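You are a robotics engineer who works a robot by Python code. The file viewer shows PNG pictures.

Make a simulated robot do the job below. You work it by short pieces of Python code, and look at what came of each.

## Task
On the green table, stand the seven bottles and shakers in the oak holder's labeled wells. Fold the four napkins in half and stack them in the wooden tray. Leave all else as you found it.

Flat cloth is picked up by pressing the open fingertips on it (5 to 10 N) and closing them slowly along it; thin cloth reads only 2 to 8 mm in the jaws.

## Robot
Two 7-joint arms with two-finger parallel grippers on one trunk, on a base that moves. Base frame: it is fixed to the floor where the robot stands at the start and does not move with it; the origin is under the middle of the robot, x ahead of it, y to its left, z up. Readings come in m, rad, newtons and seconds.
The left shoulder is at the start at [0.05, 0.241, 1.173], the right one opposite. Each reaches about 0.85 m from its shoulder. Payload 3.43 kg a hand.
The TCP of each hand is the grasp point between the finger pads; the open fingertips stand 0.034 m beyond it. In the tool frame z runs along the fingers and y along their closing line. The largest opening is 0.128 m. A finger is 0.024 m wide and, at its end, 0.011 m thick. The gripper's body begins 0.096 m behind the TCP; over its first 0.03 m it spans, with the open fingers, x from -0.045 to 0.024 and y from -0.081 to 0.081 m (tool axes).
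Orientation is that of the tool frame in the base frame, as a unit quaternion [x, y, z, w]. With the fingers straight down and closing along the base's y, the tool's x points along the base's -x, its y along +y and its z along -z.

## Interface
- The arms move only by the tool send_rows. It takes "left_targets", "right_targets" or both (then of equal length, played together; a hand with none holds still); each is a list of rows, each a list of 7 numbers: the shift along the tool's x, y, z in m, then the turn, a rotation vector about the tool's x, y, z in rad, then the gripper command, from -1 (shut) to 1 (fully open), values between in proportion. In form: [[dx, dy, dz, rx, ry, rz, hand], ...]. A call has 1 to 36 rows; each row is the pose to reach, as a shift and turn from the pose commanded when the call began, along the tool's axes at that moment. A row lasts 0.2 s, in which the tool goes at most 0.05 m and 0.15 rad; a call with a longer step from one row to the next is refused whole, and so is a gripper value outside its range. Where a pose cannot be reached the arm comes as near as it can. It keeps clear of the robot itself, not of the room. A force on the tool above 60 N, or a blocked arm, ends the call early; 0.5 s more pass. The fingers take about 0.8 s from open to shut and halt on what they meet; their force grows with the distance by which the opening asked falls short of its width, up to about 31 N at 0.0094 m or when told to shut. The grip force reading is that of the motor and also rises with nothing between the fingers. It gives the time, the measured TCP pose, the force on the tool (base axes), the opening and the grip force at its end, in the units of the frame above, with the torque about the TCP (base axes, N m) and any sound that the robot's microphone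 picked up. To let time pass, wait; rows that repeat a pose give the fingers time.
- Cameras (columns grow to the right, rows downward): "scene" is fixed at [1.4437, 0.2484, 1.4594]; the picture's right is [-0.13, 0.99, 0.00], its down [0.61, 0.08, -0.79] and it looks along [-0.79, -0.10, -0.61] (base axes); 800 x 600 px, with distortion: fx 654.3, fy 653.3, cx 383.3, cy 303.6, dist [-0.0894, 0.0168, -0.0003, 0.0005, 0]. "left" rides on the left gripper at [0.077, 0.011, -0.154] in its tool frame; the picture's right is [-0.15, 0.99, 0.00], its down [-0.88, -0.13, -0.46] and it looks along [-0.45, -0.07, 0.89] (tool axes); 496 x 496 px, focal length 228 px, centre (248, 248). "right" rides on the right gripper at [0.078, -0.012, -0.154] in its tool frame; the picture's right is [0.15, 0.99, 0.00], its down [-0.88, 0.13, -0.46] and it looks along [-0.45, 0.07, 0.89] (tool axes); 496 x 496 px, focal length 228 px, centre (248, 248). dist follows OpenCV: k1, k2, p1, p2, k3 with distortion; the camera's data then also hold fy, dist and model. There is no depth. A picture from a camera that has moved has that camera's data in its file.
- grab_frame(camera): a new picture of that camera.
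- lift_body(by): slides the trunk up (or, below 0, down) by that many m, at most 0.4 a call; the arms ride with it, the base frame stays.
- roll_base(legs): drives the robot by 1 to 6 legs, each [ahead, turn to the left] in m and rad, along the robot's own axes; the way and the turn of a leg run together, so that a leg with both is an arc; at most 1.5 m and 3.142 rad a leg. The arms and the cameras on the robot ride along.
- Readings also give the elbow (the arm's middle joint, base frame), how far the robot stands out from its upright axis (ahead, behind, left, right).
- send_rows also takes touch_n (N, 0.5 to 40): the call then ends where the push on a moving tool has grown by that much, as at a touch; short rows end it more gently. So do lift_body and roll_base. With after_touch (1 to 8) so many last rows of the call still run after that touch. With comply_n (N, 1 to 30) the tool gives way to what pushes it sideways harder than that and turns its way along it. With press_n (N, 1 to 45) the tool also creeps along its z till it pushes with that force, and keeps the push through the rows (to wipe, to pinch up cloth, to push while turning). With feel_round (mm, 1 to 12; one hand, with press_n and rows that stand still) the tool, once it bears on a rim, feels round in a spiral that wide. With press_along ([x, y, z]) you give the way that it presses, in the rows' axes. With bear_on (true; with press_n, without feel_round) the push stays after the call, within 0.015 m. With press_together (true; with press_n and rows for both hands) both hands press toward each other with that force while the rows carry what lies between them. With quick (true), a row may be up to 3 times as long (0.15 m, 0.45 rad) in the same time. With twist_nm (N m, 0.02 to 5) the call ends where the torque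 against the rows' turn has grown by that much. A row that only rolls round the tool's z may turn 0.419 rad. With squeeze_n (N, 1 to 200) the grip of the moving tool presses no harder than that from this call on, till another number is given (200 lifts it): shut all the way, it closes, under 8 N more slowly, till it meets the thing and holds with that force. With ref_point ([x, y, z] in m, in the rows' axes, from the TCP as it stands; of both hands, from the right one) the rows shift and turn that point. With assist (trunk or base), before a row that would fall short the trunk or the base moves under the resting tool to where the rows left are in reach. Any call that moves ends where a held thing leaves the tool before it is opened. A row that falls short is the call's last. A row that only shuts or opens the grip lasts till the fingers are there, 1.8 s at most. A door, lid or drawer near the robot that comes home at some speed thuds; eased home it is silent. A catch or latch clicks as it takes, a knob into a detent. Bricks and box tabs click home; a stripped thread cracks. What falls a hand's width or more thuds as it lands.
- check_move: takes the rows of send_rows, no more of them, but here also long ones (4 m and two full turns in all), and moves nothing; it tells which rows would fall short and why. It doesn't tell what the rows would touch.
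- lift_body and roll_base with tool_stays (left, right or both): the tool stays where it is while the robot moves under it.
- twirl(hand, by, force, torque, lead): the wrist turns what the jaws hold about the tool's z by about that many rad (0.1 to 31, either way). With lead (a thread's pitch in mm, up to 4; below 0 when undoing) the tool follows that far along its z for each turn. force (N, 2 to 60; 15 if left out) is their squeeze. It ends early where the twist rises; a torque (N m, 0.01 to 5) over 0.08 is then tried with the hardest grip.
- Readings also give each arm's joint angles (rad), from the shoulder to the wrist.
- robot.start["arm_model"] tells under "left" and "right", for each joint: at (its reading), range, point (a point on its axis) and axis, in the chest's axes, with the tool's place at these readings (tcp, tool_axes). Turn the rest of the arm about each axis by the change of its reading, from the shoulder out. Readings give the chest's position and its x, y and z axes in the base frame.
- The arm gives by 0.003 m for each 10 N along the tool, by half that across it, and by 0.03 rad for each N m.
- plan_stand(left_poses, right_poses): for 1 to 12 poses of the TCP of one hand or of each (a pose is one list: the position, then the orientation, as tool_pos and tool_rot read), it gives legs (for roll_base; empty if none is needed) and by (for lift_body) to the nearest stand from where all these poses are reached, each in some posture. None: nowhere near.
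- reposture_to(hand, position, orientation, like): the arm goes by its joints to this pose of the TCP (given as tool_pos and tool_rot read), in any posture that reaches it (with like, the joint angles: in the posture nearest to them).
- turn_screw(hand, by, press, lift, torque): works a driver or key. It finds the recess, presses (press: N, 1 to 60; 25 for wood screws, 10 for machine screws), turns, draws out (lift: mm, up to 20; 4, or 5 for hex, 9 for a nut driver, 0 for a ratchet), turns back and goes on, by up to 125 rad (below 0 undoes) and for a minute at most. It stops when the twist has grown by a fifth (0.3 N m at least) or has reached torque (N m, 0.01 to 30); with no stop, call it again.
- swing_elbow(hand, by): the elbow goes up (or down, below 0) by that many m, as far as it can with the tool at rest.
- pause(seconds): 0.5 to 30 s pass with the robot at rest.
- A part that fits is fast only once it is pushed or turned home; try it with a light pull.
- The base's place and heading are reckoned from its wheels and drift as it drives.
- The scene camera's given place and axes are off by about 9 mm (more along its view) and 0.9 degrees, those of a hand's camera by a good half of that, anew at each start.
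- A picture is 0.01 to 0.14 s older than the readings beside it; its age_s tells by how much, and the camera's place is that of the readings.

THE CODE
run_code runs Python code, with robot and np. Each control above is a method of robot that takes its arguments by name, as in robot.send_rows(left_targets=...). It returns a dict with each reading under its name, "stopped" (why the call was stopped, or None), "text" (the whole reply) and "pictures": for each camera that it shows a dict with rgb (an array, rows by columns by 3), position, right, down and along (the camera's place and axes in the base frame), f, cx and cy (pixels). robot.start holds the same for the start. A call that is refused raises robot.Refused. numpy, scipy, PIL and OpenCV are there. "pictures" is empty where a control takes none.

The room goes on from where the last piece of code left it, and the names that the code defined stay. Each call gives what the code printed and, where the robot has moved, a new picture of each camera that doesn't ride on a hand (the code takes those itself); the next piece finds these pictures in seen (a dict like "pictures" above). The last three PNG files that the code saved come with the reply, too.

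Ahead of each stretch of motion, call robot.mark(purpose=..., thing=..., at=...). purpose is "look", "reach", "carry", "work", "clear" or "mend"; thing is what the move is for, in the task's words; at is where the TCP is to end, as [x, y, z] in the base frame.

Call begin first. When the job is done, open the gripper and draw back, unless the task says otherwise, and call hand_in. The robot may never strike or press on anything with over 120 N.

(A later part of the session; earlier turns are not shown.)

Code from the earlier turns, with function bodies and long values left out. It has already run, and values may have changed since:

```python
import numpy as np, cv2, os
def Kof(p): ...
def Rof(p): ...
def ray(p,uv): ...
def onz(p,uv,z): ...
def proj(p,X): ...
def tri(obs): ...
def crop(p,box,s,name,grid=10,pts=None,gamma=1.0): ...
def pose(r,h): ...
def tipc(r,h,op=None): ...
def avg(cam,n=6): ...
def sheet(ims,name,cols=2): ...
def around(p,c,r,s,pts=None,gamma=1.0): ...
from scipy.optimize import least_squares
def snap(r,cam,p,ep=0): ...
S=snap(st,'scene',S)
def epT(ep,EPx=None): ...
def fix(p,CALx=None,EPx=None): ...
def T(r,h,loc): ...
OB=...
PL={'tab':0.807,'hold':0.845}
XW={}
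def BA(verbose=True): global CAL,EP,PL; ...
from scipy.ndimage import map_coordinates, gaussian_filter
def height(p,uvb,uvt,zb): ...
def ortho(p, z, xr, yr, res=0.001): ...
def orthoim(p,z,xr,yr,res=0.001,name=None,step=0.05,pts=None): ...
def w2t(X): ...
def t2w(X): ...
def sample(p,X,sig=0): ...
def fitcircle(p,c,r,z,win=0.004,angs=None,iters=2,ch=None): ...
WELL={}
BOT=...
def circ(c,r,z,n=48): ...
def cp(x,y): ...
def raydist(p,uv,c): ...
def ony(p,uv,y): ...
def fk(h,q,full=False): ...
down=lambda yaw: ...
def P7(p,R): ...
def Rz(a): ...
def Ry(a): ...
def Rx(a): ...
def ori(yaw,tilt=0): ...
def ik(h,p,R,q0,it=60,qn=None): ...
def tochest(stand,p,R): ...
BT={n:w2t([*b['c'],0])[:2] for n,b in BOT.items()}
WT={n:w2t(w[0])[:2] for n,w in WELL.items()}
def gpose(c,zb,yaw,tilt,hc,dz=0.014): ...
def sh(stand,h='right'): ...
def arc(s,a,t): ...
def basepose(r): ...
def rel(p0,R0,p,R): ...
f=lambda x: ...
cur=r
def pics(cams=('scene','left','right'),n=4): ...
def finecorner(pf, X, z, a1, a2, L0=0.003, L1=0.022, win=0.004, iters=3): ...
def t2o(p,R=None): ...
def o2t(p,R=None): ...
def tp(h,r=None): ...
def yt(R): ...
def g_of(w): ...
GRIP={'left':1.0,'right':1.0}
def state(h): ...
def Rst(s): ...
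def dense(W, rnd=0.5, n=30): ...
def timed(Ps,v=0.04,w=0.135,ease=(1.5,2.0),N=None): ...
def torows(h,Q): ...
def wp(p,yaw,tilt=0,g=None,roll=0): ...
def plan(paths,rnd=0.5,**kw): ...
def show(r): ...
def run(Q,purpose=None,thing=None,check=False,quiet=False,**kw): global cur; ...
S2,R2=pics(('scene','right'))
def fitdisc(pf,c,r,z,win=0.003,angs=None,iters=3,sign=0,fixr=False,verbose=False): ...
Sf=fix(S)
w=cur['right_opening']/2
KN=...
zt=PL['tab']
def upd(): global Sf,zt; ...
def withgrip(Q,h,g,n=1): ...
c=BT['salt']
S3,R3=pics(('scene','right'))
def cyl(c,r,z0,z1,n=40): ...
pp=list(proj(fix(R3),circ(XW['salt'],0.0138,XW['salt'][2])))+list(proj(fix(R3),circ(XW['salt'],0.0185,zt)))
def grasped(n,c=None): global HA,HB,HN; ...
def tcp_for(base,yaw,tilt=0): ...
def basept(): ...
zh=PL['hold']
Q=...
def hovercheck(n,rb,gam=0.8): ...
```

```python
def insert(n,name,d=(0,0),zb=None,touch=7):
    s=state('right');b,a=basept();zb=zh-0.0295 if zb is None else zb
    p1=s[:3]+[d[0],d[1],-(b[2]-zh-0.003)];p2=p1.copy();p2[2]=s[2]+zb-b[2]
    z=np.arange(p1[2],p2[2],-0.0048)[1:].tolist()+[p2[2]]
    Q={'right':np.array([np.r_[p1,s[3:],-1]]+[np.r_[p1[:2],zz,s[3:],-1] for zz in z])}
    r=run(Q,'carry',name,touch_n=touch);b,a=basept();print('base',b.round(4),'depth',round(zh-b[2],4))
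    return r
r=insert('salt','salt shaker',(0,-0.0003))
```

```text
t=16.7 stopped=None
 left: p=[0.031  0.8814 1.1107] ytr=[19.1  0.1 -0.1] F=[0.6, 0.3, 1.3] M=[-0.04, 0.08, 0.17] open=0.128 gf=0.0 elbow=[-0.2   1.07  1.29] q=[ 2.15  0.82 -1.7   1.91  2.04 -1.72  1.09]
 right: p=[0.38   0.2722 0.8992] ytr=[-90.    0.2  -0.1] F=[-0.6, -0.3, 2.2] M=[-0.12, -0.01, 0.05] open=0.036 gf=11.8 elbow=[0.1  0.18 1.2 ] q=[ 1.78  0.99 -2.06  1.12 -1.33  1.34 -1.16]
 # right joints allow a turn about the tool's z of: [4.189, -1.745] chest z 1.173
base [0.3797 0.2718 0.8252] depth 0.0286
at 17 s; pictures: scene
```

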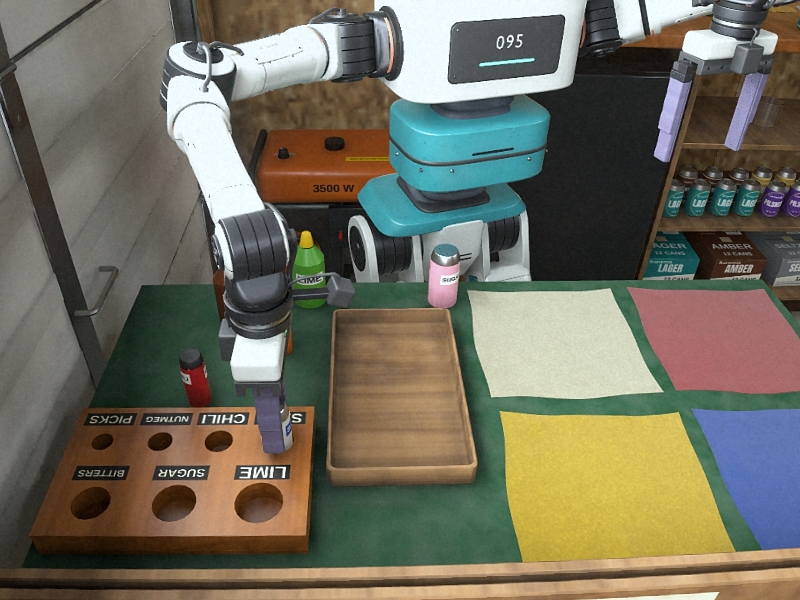

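```python
def release(name,w,ztop,back=False):
    s=state('right');g=g_of(w)
    R=Rst(s);p=s[:3].copy()
    if back: p=p-R[:,2]*(ztop-p[2])/(-R[2,2])
    else: p[2]=ztop
    GRIP['right']=g
    Q=plan({'right':[wp(p,s[3],s[4],g)]},v=0.04,ease=(1.5,1))
    Q={'right':np.vstack([np.r_[s,g],Q['right']])}
    return run(Q,'clear',name,quiet=True)
release('salt shaker',0.053,0.958)
c=BT['chili']
Q=plan({'right':[wp([0.36,0.25,0.975],-90),wp([*c,0.975],-90),wp([*c,zt+0.074],-90)]},rnd=[0.5,(0.4,0.35)],v=0.035)
r=run(withgrip(Q,'right',-1),'reach','chili shaker',squeeze_n=14)
def gripcheck(n,rt,rb,win=0.002,sign=0):
    Rx_=pics(('right',))[0];pf=fix(Rx_);z=zt+BOT[n]['h']
    c,r_,e,E=fitdisc(pf,t2w([*BT[n],0]),rt,z,win,sign=sign);ct=w2t(c)[:2]
    print('top',ct.round(4),'was',BT[n].round(4),'D',round(2*r_,4),e)
    pp=list(proj(pf,circ(t2w([*BT[n],0]),rt,z)))+list(proj(pf,circ(t2w([*BT[n],0]),rb,zt)))
    crop(Rx_,(170,170,330,330),6,'a.png',pts=pp,gamma=0.8);return Rx_,ct
R5,ct=gripcheck('chili',0.0131,0.0155)
```

```text
Traceback (most recent call last):
  File "code21", line 13, in <module>
    Q=plan({'right':[wp([0.36,0.25,0.975],-90),wp([*c,0.975],-90),wp([*c,zt+0.074],-90)]},rnd=[0.5,(0.4,0.35)],v=0.035)
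  File "code14", line 57, in plan
    Ps.append(dense(W,rnd))
              ~~~~~^^^^^^^
  File "code14", line 25, in dense
    rn=rnd if np.ndim(rnd) else [rnd]*(len(W)-2)
              ~~~~~~~^^^^^
ValueError: setting an array element with a sequence. The requested array has an inhomogeneous shape after 1 dimensions. The detected shape was (2,) + inhomogeneous part.
at 18 s; pictures: scene
```

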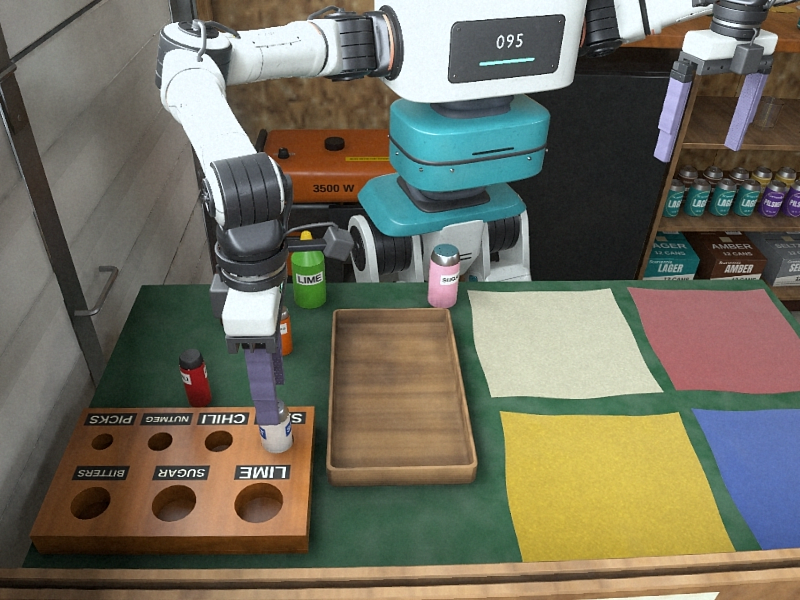

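```python
def dense(W,rnd=0.5,n=30):
    W=[np.array(w,float) for w in W];out=[W[0]];last=W[0]
    rn=rnd if isinstance(rnd,list) else [rnd]*(len(W)-2)
    for i in range(1,len(W)-1):
        r_=rn[i-1];ra,rb=r_ if isinstance(r_,tuple) else (r_,r_)
        a=W[i]+(W[i-1]-W[i])*ra;b=W[i]+(W[i+1]-W[i])*rb
        for t in np.linspace(0,1,n)[1:]: out.append(last+(a-last)*t)
        for t in np.linspace(0,1,n)[1:]: out.append((1-t)**2*a+2*t*(1-t)*W[i]+t*t*b)
        last=b
    for t in np.linspace(0,1,n)[1:]: out.append(last+(W[-1]-last)*t)
    return np.array(out)
def gripcheck(n,rt,rb,win=0.002,sign=0):
    Rx_=pics(('right',))[0];pf=fix(Rx_);z=zt+BOT[n]['h']
    c,r_,e,E=fitdisc(pf,t2w([*BT[n],0]),rt,z,win,sign=sign);ct=w2t(c)[:2]
    print('top',ct.round(4),'was',BT[n].round(4),'D',round(2*r_,4),e)
    pp=list(proj(pf,circ(t2w([*BT[n],0]),rt,z)))+list(proj(pf,circ(t2w([*BT[n],0]),rb,zt)))
    crop(Rx_,(170,170,330,330),6,'a.png',pts=pp,gamma=0.8);return Rx_,ct
c=BT['chili']
Q=plan({'right':[wp([0.35,0.24,0.975],-90),wp([*c,0.975],-90),wp([*c,zt+0.074],-90)]},rnd=[0.5,(0.4,0.35)],v=0.035)
print(Q['right'][:,:3].round(3))
r=run(withgrip(Q,'right',-1),'reach','chili shaker',squeeze_n=14)
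R5,ct=gripcheck('chili',0.0131,0.0155)
```

```text
[[0.373 0.265 0.962]
 [0.354 0.244 0.971]
 [0.333 0.22  0.974]
 [0.313 0.196 0.975]
 [0.292 0.172 0.973]
 [0.277 0.154 0.954]
 [0.276 0.153 0.922]
 [0.276 0.153 0.899]
 [0.276 0.153 0.891]]
t=22.3 stopped=None
 left: p=[0.031  0.8814 1.1107] ytr=[19.1  0.1 -0.1] F=[0.6, -0.4, 1.5] M=[0.16, 0.15, 0.01] open=0.128 gf=0.0 elbow=[-0.2   1.07  1.29] q=[ 2.14  0.82 -1.7   1.91  2.04 -1.72  1.09]
 right: p=[0.2768 0.1529 0.8907] ytr=[-89.5   0.1  -0.2] F=[0.1, 2.4, 0.2] M=[-0.41, -0.01, 0.04] open=0.031 gf=12.1 elbow=[-0.01  0.08  1.18] q=[ 1.93  1.48 -2.11  1.5  -1.53  1.4  -1.25]
 # right joints allow a turn about the tool's z of: [4.189, -1.745] chest z 1.1738
top [0.2767 0.1526] was [0.2764 0.153 ] D 0.0261 0.00018398933318991735
at 22 s; pictures: scene, a.png
```

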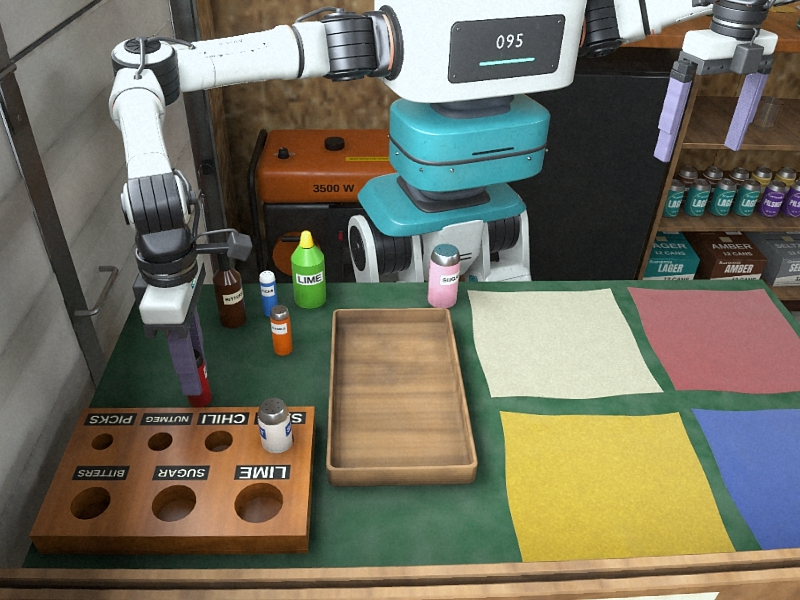

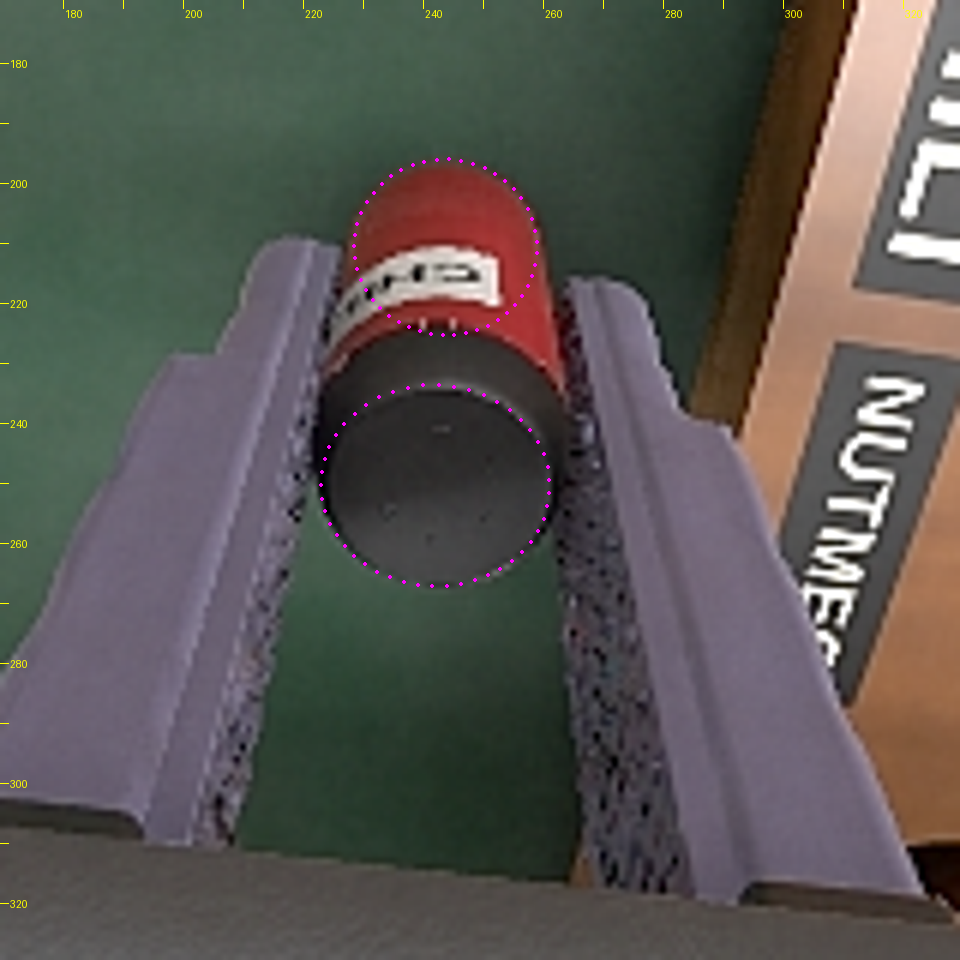

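```python
grasped('chili',ct)
Q=plan({'right':[wp(tcp_for([*BT['chili'],zh+0.04],-90),-90),wp(tcp_for([*WT['chili'],zh+0.04],-90),-90),wp(tcp_for([*WT['chili'],zh+0.008],-90),-90)]},rnd=[(0.4,0.3),(0.35,0.8)],v=0.03)
r=run(Q,'carry','chili shaker')
S6,R6=hovercheck('chili',0.0155)
```

```text
base in tool [-0.0001  0.0002  0.0735] axis [-0.0026 -0.003  -1.    ]
t=24.5 stopped=None
 left: p=[0.031  0.8815 1.1108] ytr=[19.1  0.1 -0.1] F=[0.4, -0.2, 1.0] M=[-0.01, 0.2, 0.22] open=0.128 gf=0.1 elbow=[-0.2   1.07  1.29] q=[ 2.15  0.82 -1.7   1.91  2.04 -1.72  1.09]
 right: p=[0.3801 0.1998 0.9355] ytr=[-90.1  -0.1   0.3] F=[-0.4, 2.2, 0.2] M=[-0.41, 0.04, 0.03] open=0.031 gf=12.4 elbow=[0.08 0.15 1.21] q=[ 1.84  1.09 -2.04  1.03 -1.35  1.44 -1.34]
 # right joints allow a turn about the tool's z of: [4.363, -1.571] chest z 1.1733
base [0.3808 0.1999 0.862 ] axis [-0.0089 -0.005   0.9999] well [0.3804 0.2003]
at 25 s; pictures: scene, a.png
```

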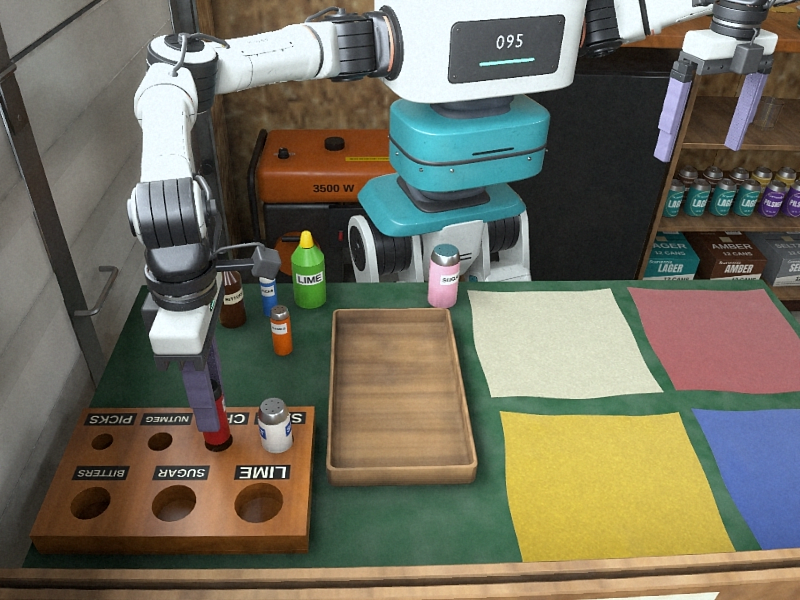

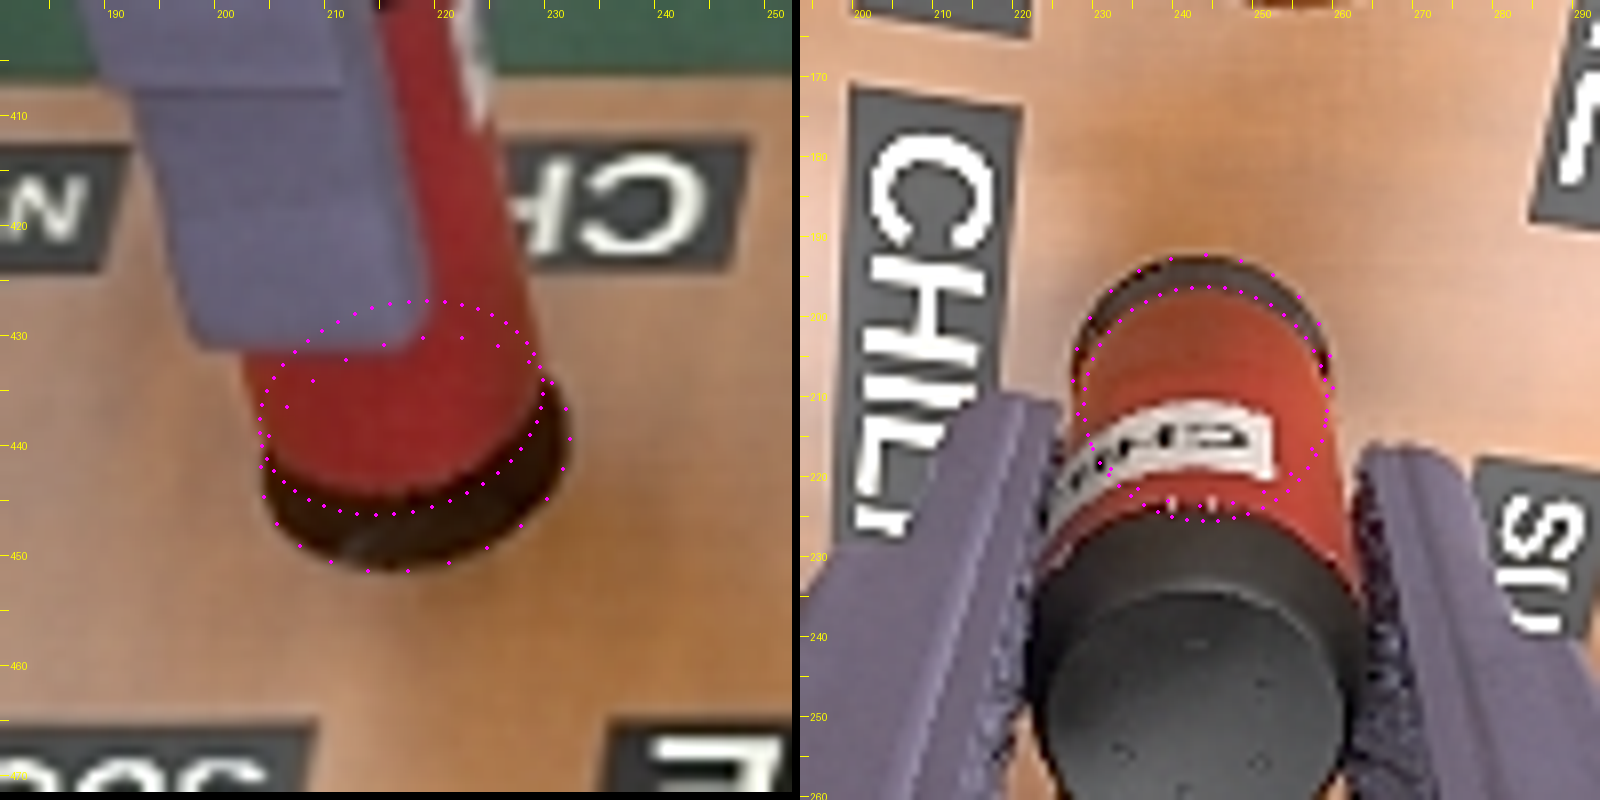

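```python
r=insert('chili','chili shaker',(-0.0001,0.0005))
if zh-basept()[0][2]>0.026:
    release('chili shaker',0.048,0.956)
    c=BT['nutmeg']
    Q=plan({'right':[wp([0.33,0.205,0.975],-90),wp([*c,0.975],-90),wp([*c,zt+0.072],-90)]},rnd=[0.5,(0.3,0.35)],v=0.04)
    r=run(withgrip(Q,'right',-1),'reach','nutmeg shaker',squeeze_n=14)
    R7,ct=gripcheck('nutmeg',0.0108,0.0135)
```

```text
t=26.5 stopped=None
 left: p=[0.031  0.8814 1.1107] ytr=[19.1  0.1 -0.1] F=[0.3, -0.2, 1.0] M=[-0.01, 0.19, 0.21] open=0.128 gf=0.1 elbow=[-0.2   1.07  1.29] q=[ 2.14  0.82 -1.7   1.91  2.04 -1.72  1.09]
 right: p=[0.3801 0.2005 0.8986] ytr=[-90.1  -0.1   0.3] F=[0.2, 0.8, 1.3] M=[-0.16, -0.1, 0.01] open=0.031 gf=12.2 elbow=[0.09 0.15 1.19] q=[ 1.75  1.08 -2.04  1.02 -1.34  1.35 -1.35]
 # right joints allow a turn about the tool's z of: [4.363, -1.571] chest z 1.1733
base [0.3808 0.2006 0.8251] depth 0.0287
t=32.4 stopped=None
 left: p=[0.031  0.8815 1.1107] ytr=[19.1  0.1 -0.1] F=[0.4, -0.3, 1.2] M=[0.07, 0.18, 0.18] open=0.128 gf=0.0 elbow=[-0.2   1.07  1.29] q=[ 2.14  0.82 -1.7   1.91  2.04 -1.72  1.09]
 right: p=[0.1729 0.2589 0.8898] ytr=[-90.1  -0.1  -0.1] F=[0.2, 0.6, 1.9] M=[-0.19, -0.01, 0.14] open=0.0267 gf=12.4 elbow=[-0.05  0.06  1.17] q=[ 1.86  1.63 -2.01  2.09 -1.66  1.45 -0.77]
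 # right joints allow a turn about the tool's z of: [3.665, -2.094] chest z 1.1733
top [0.173  0.2591] was [0.1731 0.2586] D 0.022 0.00015262651560682319
at 32 s; pictures: scene, a.png
```

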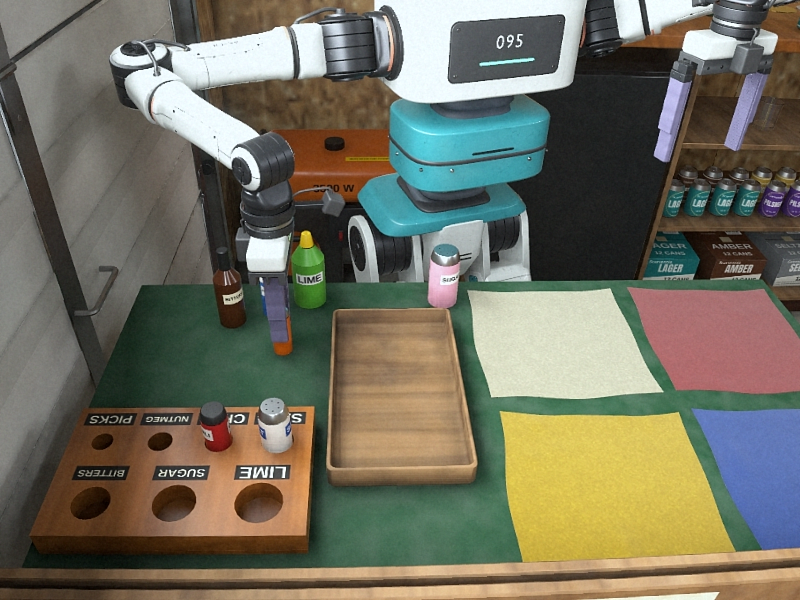

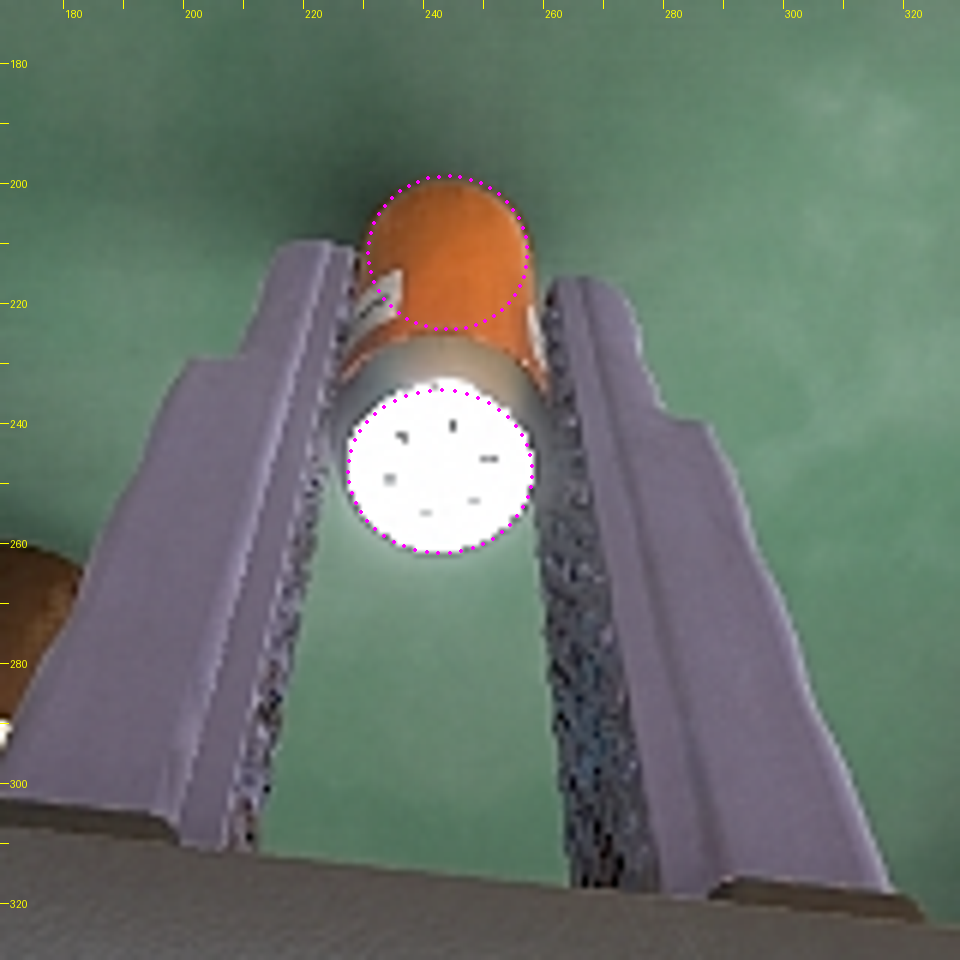

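```python
grasped('nutmeg',(ct+BT['nutmeg'])/2)
Q=plan({'right':[wp(tcp_for([*BT['nutmeg'],zh+0.035],-90),-90),wp(tcp_for([*WT['nutmeg'],zh+0.035],-90),-90),wp(tcp_for([*WT['nutmeg'],zh+0.008],-90),-90)]},rnd=[(0.6,0.35),(0.25,0.8)],v=0.035)
r=run(Q,'carry','nutmeg shaker')
S8,R8=hovercheck('nutmeg',0.0135)
pf=fix(R7);pp=[]
for n,rb in(('lime',.0255),('picks',.0115),('bitters',.0205)):
    pp+=list(proj(pf,circ(t2w([*BT[n],0]),rb,zt)))+[proj(pf,t2w([*BT[n],zt+BOT[n]['h']]))]
crop(R7,(0,100,260,330),5,'b.png',pts=pp,gamma=0.8)
```

```text
base in tool [-0.0001  0.0003  0.0726] axis [ 0.0015 -0.0013 -1.    ]
t=35.0 stopped=None
 left: p=[0.0309 0.8815 1.1107] ytr=[19.1  0.1 -0.1] F=[0.5, -0.5, 1.4] M=[0.05, 0.15, 0.09] open=0.128 gf=0.1 elbow=[-0.2   1.07  1.29] q=[ 2.14  0.82 -1.7   1.91  2.03 -1.71  1.09]
 right: p=[0.3804 0.1288 0.9337] ytr=[-90.   -0.1  -0.1] F=[1.5, 1.2, 1.1] M=[-0.25, 0.34, -0.03] open=0.0264 gf=12.0 elbow=[0.08 0.15 1.19] q=[ 1.73  1.12 -1.9   0.81 -1.39  1.49 -1.56]
 # right joints allow a turn about the tool's z of: [4.538, -1.396] chest z 1.174
base [0.3805 0.1289 0.8611] axis [-0. -0.  1.] well [0.3805 0.1281]
at 35 s; pictures: scene, a.png, b.png
```

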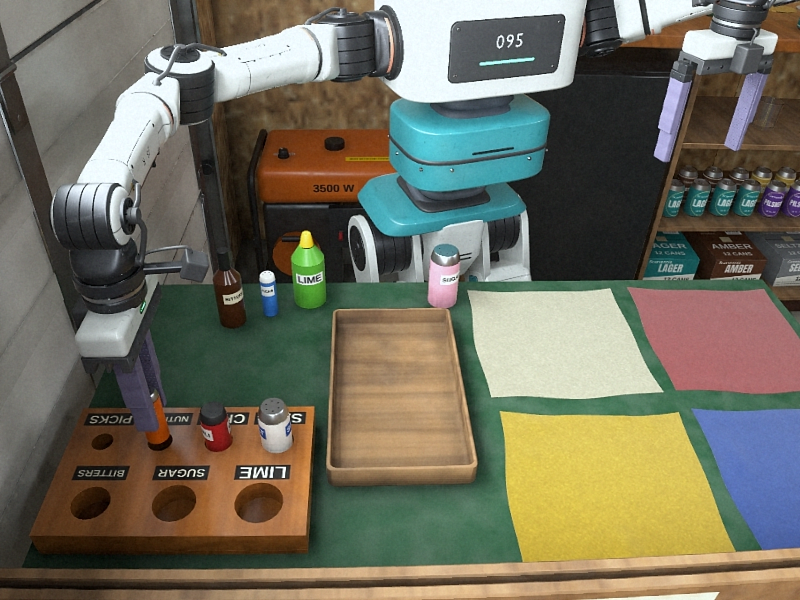

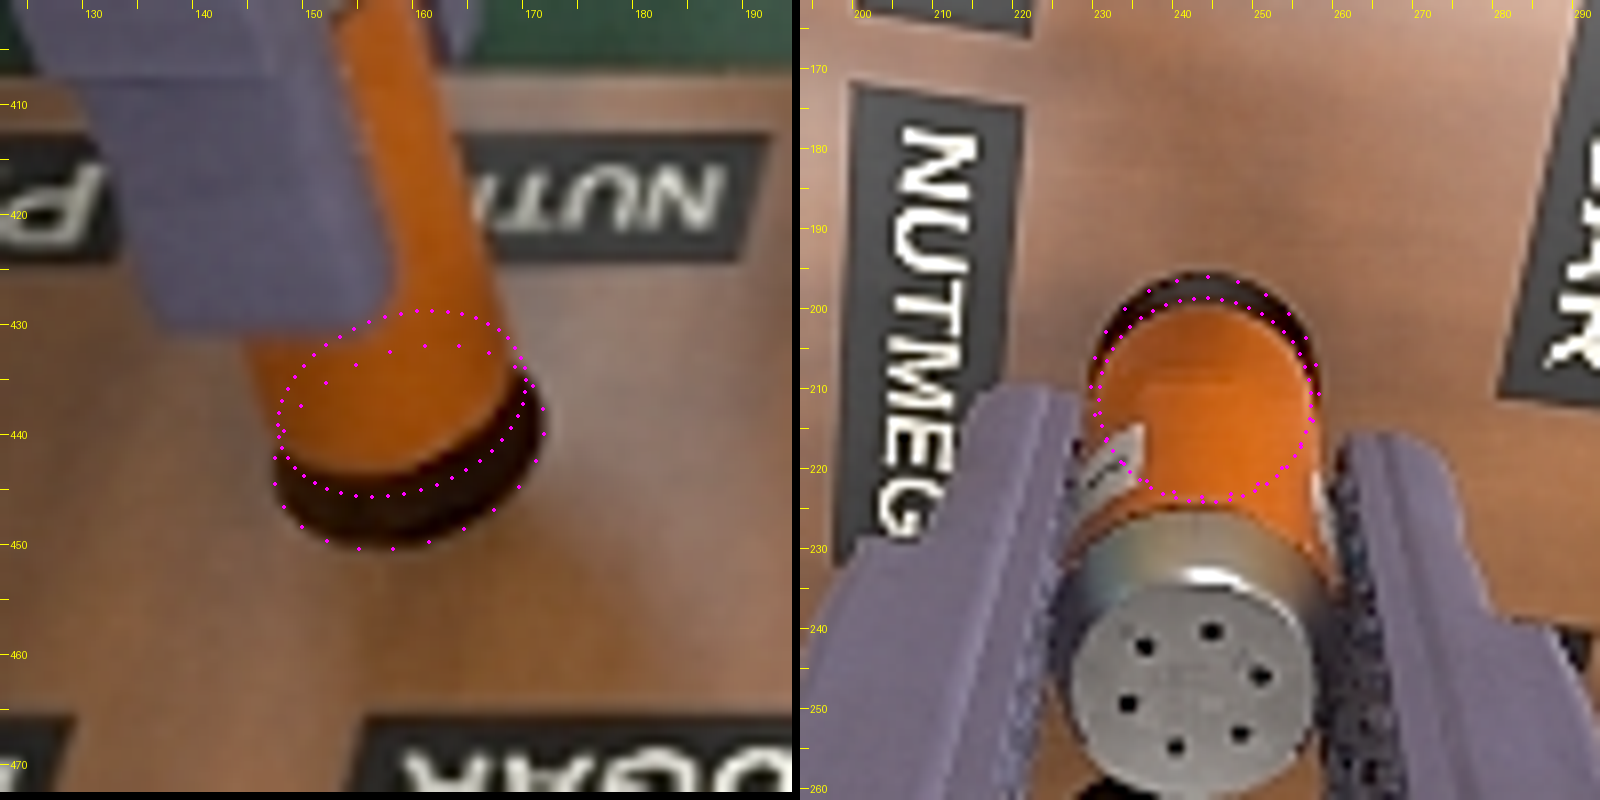

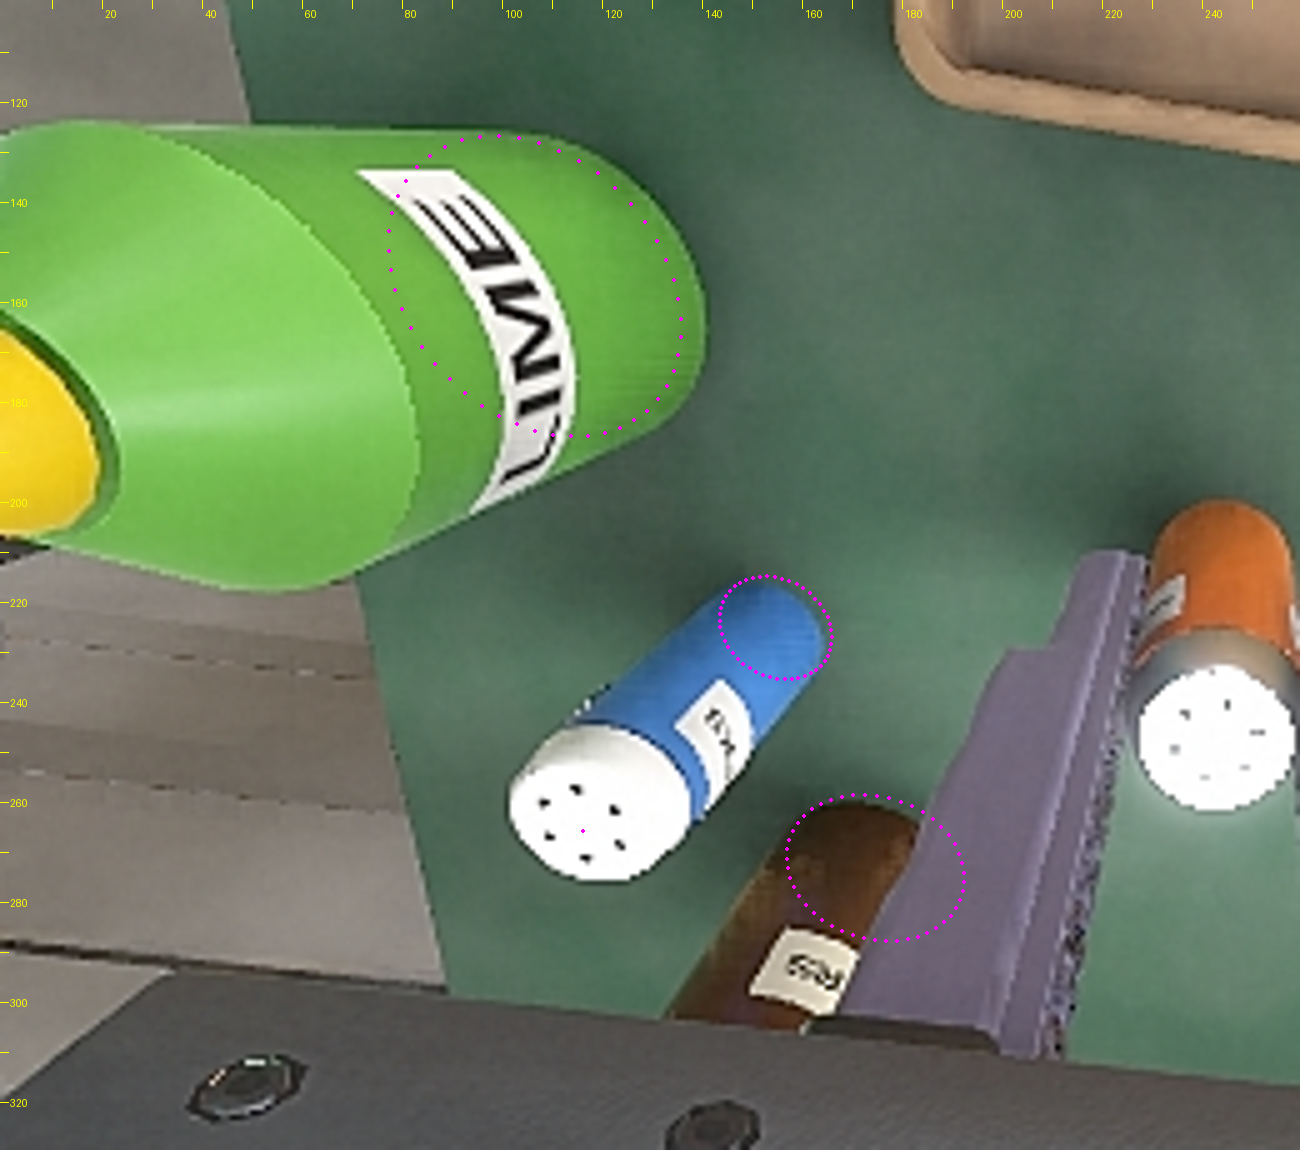

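```python
r=insert('nutmeg','nutmeg shaker',(0,0.0001))
def fitcyl(views,c,r,z0,z1,win=2.5,iters=4,name=None,fixr=False,arcz=0.0012):
    # views: list of (pic, sides) ; sides subset of 'l','r','b'
    c=np.array(t2w([c[0],c[1],0])[:2]);ims=[]
    def model(pf,sides,c,r):
        d=pf['position'][:2]-c;D=np.linalg.norm(d);a0=np.arctan2(d[1],d[0]);al=np.arccos(r/D);X=[];N=[]
        for s_,sg in(('l',-1),('r',1)):
            if s_ in sides:
                a=a0+sg*al;n_=np.array([np.cos(a),np.sin(a),0])
                for z in np.linspace(z0+0.006,z1,12): X.append(np.r_[c,z]+r*n_);N.append((n_,np.array([0,0,1.])))
        if 'b' in sides:
            for a in a0+np.linspace(-0.75,0.75,12)*al:
                n_=np.array([np.cos(a),np.sin(a),0]);X.append(np.r_[c,z0+arcz]+r*n_);N.append((n_,np.array([-n_[1],n_[0],0])))
        X=np.array(X);U=proj(pf,X);Tn=proj(pf,X+1e-3*np.array([n[1] for n in N]))-U;Tn/=np.linalg.norm(Tn,axis=1,keepdims=True)
        return U,np.c_[-Tn[:,1],Tn[:,0]]
    for it in range(iters):
        data=[]
        for p,sides in views:
            pf=fix(p);U,Nn=model(pf,sides,c,r);im=p['rgb'].astype(float);E=[];ds=np.arange(-win,win+.01,0.1)
            for u,n_ in zip(U,Nn):
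                q=u+np.outer(ds,n_);v=np.stack([map_coordinates(im[...,k],[q[:,1],q[:,0]],order=1,mode='nearest') for k in range(3)],-1)
                g=np.linalg.norm(np.gradient(gaussian_filter(v,(4,0),mode='nearest'),axis=0),axis=1);k=np.argmax(g)
                w=np.clip(g-0.6*g[k],0,None)*(abs(ds-ds[k])<1.3);E.append(u+n_*(w*ds).sum()/max(w.sum(),1e-9))
            data.append((pf,sides,np.array(E)))
        def f(x):
            o=[]
            for pf,sides,E in data:
                U,Nn=model(pf,sides,x[:2],r if fixr else x[2]);o+=list(((E-U)*Nn).sum(1))
            return o
        s=least_squares(f,[*c,r],loss='cauchy',f_scale=0.4,x_scale=0.001);c=s.x[:2];r=r if fixr else s.x[2];win=max(1.8,win*0.7)
    if name:
        for pf,sides,E in data:
            U,_=model(pf,sides,c,r);rr=int(np.abs(U-U.mean(0)).max())+10;ims.append(around(pf,U.mean(0),rr,250/rr,U,0.8))
        sheet(ims,name,3);os.remove('/tmp/t.png')
    return w2t([*c,0])[:2],r,np.median(np.abs(s.fun))
print(fitcyl([(R7,'lrb'),(R2,'lrb'),(S,'lrb')],BT['lime']+[.003,0],.0255,zt,zt+.06,win=4,name='a.png'),BT['lime'])
print(fitcyl([(R7,'lrb'),(R2,'lrb'),(S,'lr')],BT['picks'],.0115,zt,zt+.04,name='b.png'),BT['picks'])
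print(fitcyl([(R7,'lb'),(R2,'lb'),(S,'lrb')],BT['bitters'],.0205,zt,zt+.045,name='c.png'),BT['bitters'])
print(o2t(np.array(cur['chest position'])+np.array(cur['chest axes']).T@[0.05,-0.241,0]))
```

```text
t=37.0 stopped=None
 left: p=[0.031  0.8814 1.1107] ytr=[19.1  0.1 -0.1] F=[0.6, -0.4, 1.4] M=[0.04, 0.16, 0.09] open=0.128 gf=0.1 elbow=[-0.2   1.07  1.29] q=[ 2.14  0.82 -1.7   1.91  2.03 -1.71  1.09]
 right: p=[0.3805 0.1285 0.8978] ytr=[-90.1  -0.1  -0.1] F=[0.5, 0.9, 1.7] M=[-0.23, 0.1, -0.12] open=0.0264 gf=12.5 elbow=[0.08 0.15 1.18] q=[ 1.64  1.11 -1.89  0.8  -1.36  1.41 -1.57]
 # right joints allow a turn about the tool's z of: [4.538, -1.396] chest z 1.174
base [0.3807 0.1285 0.8252] depth 0.0286
(array([0.04674867, 0.29167838]), np.float64(0.026272587431436522), np.float64(0.3156425543160476)) [0.0426864  0.29139833]
(array([0.08047284, 0.22932638]), np.float64(0.012073567156126152), np.float64(0.19030167810377047)) [0.08264728 0.23116186]
(array([0.099986  , 0.17177449]), np.float64(0.020110838642049024), np.float64(0.29817935587634514)) [0.10296124 0.1729411 ]
[-0.1500952   0.35265492  1.174     ]
at 37 s; pictures: scene, a.png, b.png, c.png
```

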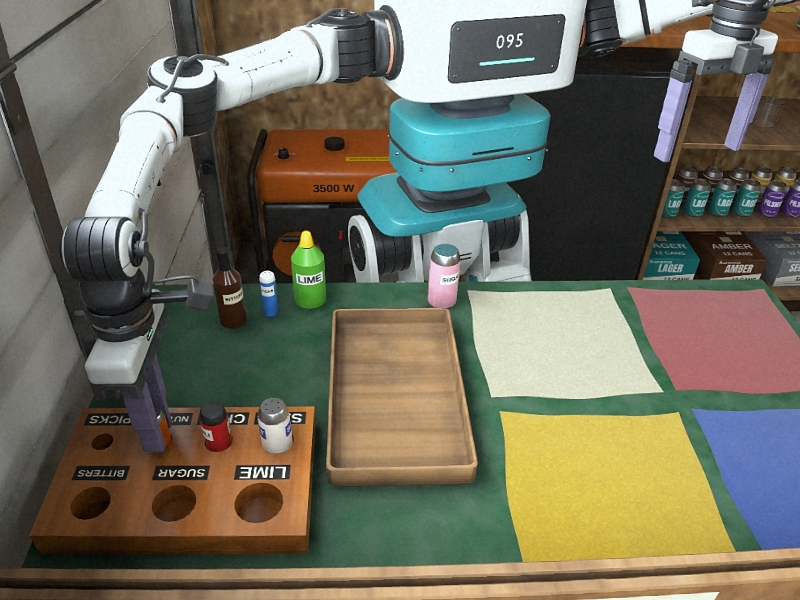

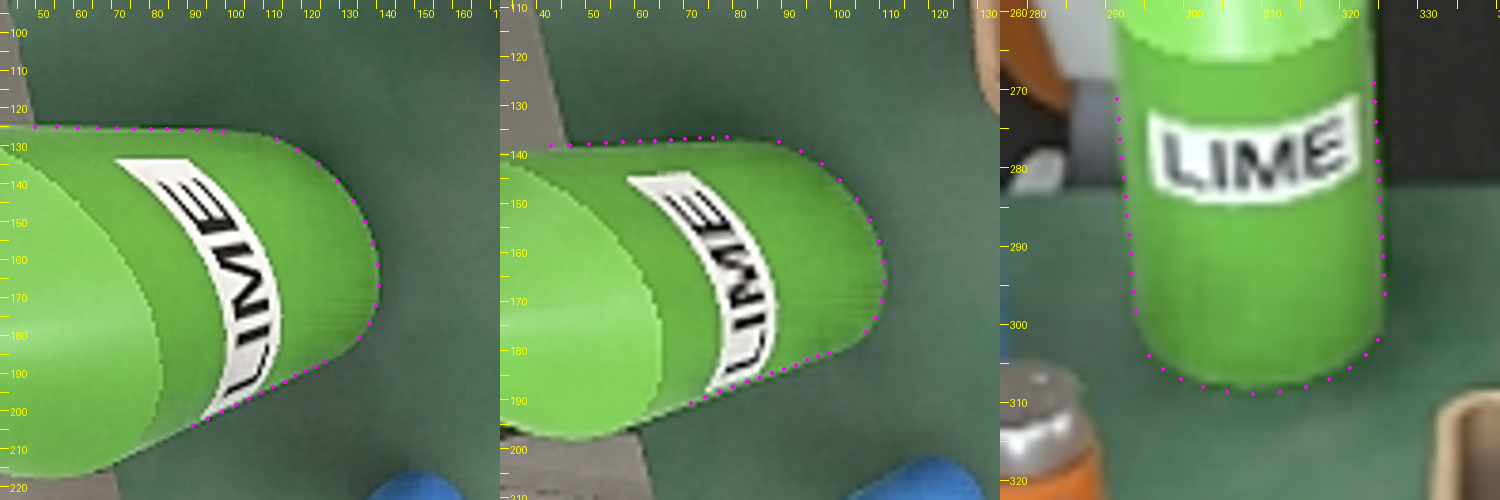

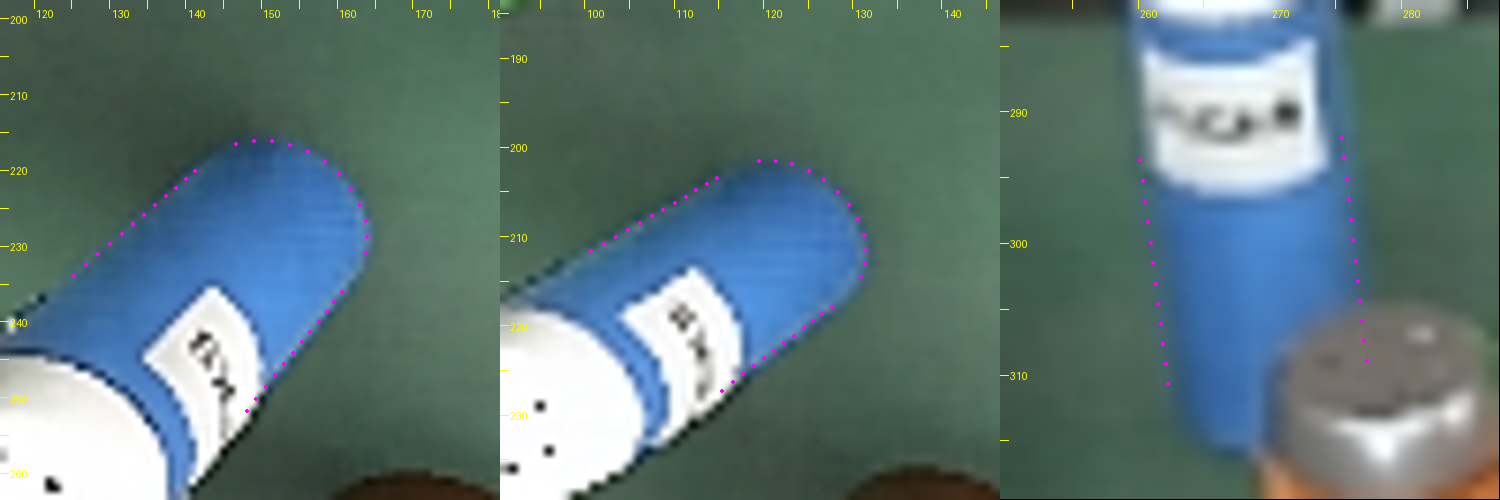

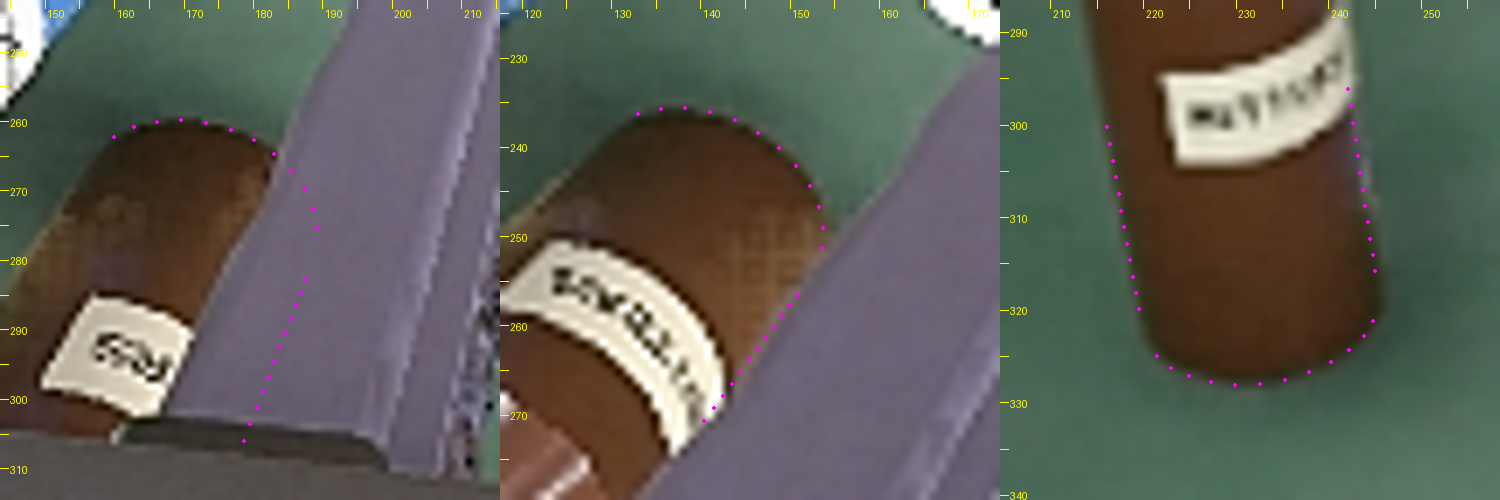

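```python
OB['picks'][1].append((R7,(115.9,264.2)));BA(False);upd();BT['lime']=np.array([0.047,0.2917]);zh=PL['hold']
release('nutmeg shaker',0.041,0.952)
c=BT['picks'];pg,Rg=gpose(c,zt,-100,10,0.056,0.016);print(pg)
Q=plan({'right':[wp([0.33,0.15,0.975],-92,2),wp([*pg[:2],0.975],-100,10),wp([*pg[:2],0.945],-100,10)]},rnd=[0.5,(0.25,0.9)],v=0.04)
Q2={'right':np.vstack([Q['right'],np.r_[pg+[0,0,0.02],-100,10,0,Q['right'][-1][6]],np.r_[pg,-100,10,0,Q['right'][-1][6]]])}
chk=robot.check_move(right_targets=torows('right',Q2['right']))['text'];print(chk)
if 'every row' in chk:
    r=run(Q,'reach','picks holder')
    R9,ct=gripcheck('picks',0.0085,0.0115)
```

```text
{'bitters': ([0.1029, 0.1729], np.float64(0.1358), [0.4707, 0.0696]), 'picks': ([0.0825, 0.2313], np.float64(0.0784), [0.3808, 0.0564]), 'nutmeg': ([0.1733, 0.2586], np.float64(0.0796), [0.3807, 0.1283]), 'sugar': ([0.0535, 0.5087], np.float64(0.101), [0.4707, 0.1644]), 'lime': ([0.0427, 0.2914], np.float64(0.1284), [0.4705, 0.2594]), 'salt': ([0.2522, 0.2788], np.float64(0.0894), [0.3803, 0.2722]), 'chili': ([0.2767, 0.1531], np.float64(0.085), [0.3805, 0.2003])}
[0.08300679 0.23406899 0.88896848]
every row is in reach
t=41.3 stopped=None
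 left: p=[0.031  0.8813 1.1107] ytr=[19.1  0.1 -0.1] F=[0.0, -0.5, 0.7] M=[-0.04, 0.01, 0.02] open=0.128 gf=0.0 elbow=[-0.2   1.07  1.29] q=[ 2.15  0.82 -1.7   1.91  2.04 -1.72  1.09]
 right: p=[0.0824 0.2333 0.9444] ytr=[-99.8  10.1   0.2] F=[1.6, 2.3, 1.3] M=[-0.43, 0.23, 0.03] open=0.0406 gf=0.1 elbow=[-0.1   0.05  1.14] q=[ 1.97  1.84 -1.9   2.43 -1.68  1.84 -0.48]
 # right joints allow a turn about the tool's z of: [3.491, -2.443] chest z 1.1731
top [0.082  0.2313] was [0.0825 0.2313] D 0.0216 0.00021780358856064892
at 41 s; pictures: scene, a.png
```

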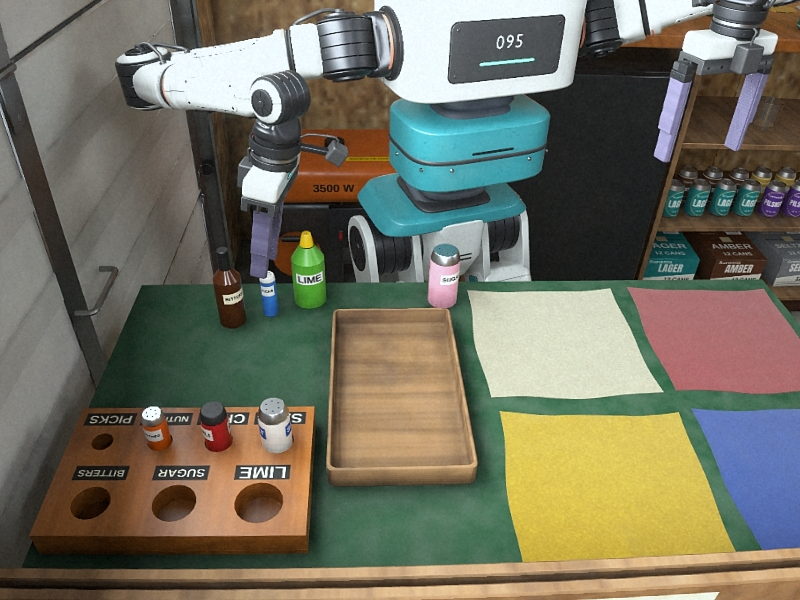

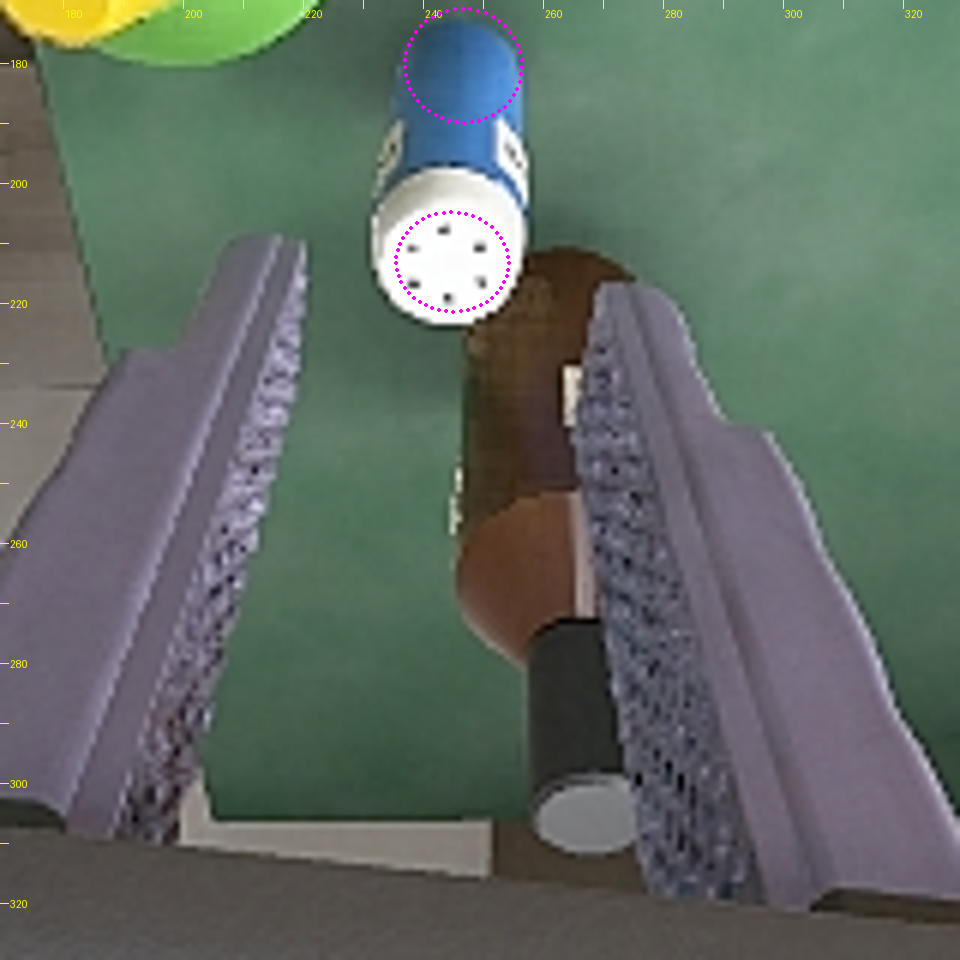

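```python
OB['picks'][1].append((R9,(244.0,213.5)))
BT['picks']=w2t(onz(fix(R9),(244.0,213.5),zt+BOT['picks']['h']))[:2];print(BT['picks'])
pg,Rg=gpose(BT['picks'],zt,-100,10,0.056,0.016)
Q=plan({'right':[wp(pg,-100,10)]},v=0.025)
r=run(withgrip(Q,'right',-1),'reach','picks holder',squeeze_n=14)
R10,ct=gripcheck('picks',0.0095,0.0115)
```

```text
[0.08170323 0.23122216]
t=43.8 stopped=None
 left: p=[0.031  0.8813 1.1107] ytr=[19.1  0.1 -0.1] F=[0.1, -0.6, 0.6] M=[-0.02, 0.02, 0.03] open=0.128 gf=0.1 elbow=[-0.2   1.07  1.29] q=[ 2.15  0.82 -1.7   1.91  2.04 -1.72  1.09]
 right: p=[0.0826 0.234  0.8889] ytr=[-99.9  10.2  -0.3] F=[0.7, 1.3, 3.0] M=[-0.26, 0.17, 0.08] open=0.0232 gf=11.8 elbow=[-0.1   0.05  1.14] q=[ 1.89  1.83 -2.06  2.4  -1.84  1.67 -0.47]
 # right joints allow a turn about the tool's z of: [3.491, -2.443] chest z 1.1728
top [0.0822 0.2312] was [0.0817 0.2312] D 0.02 0.00013782118820455155
at 44 s; pictures: scene, a.png
```

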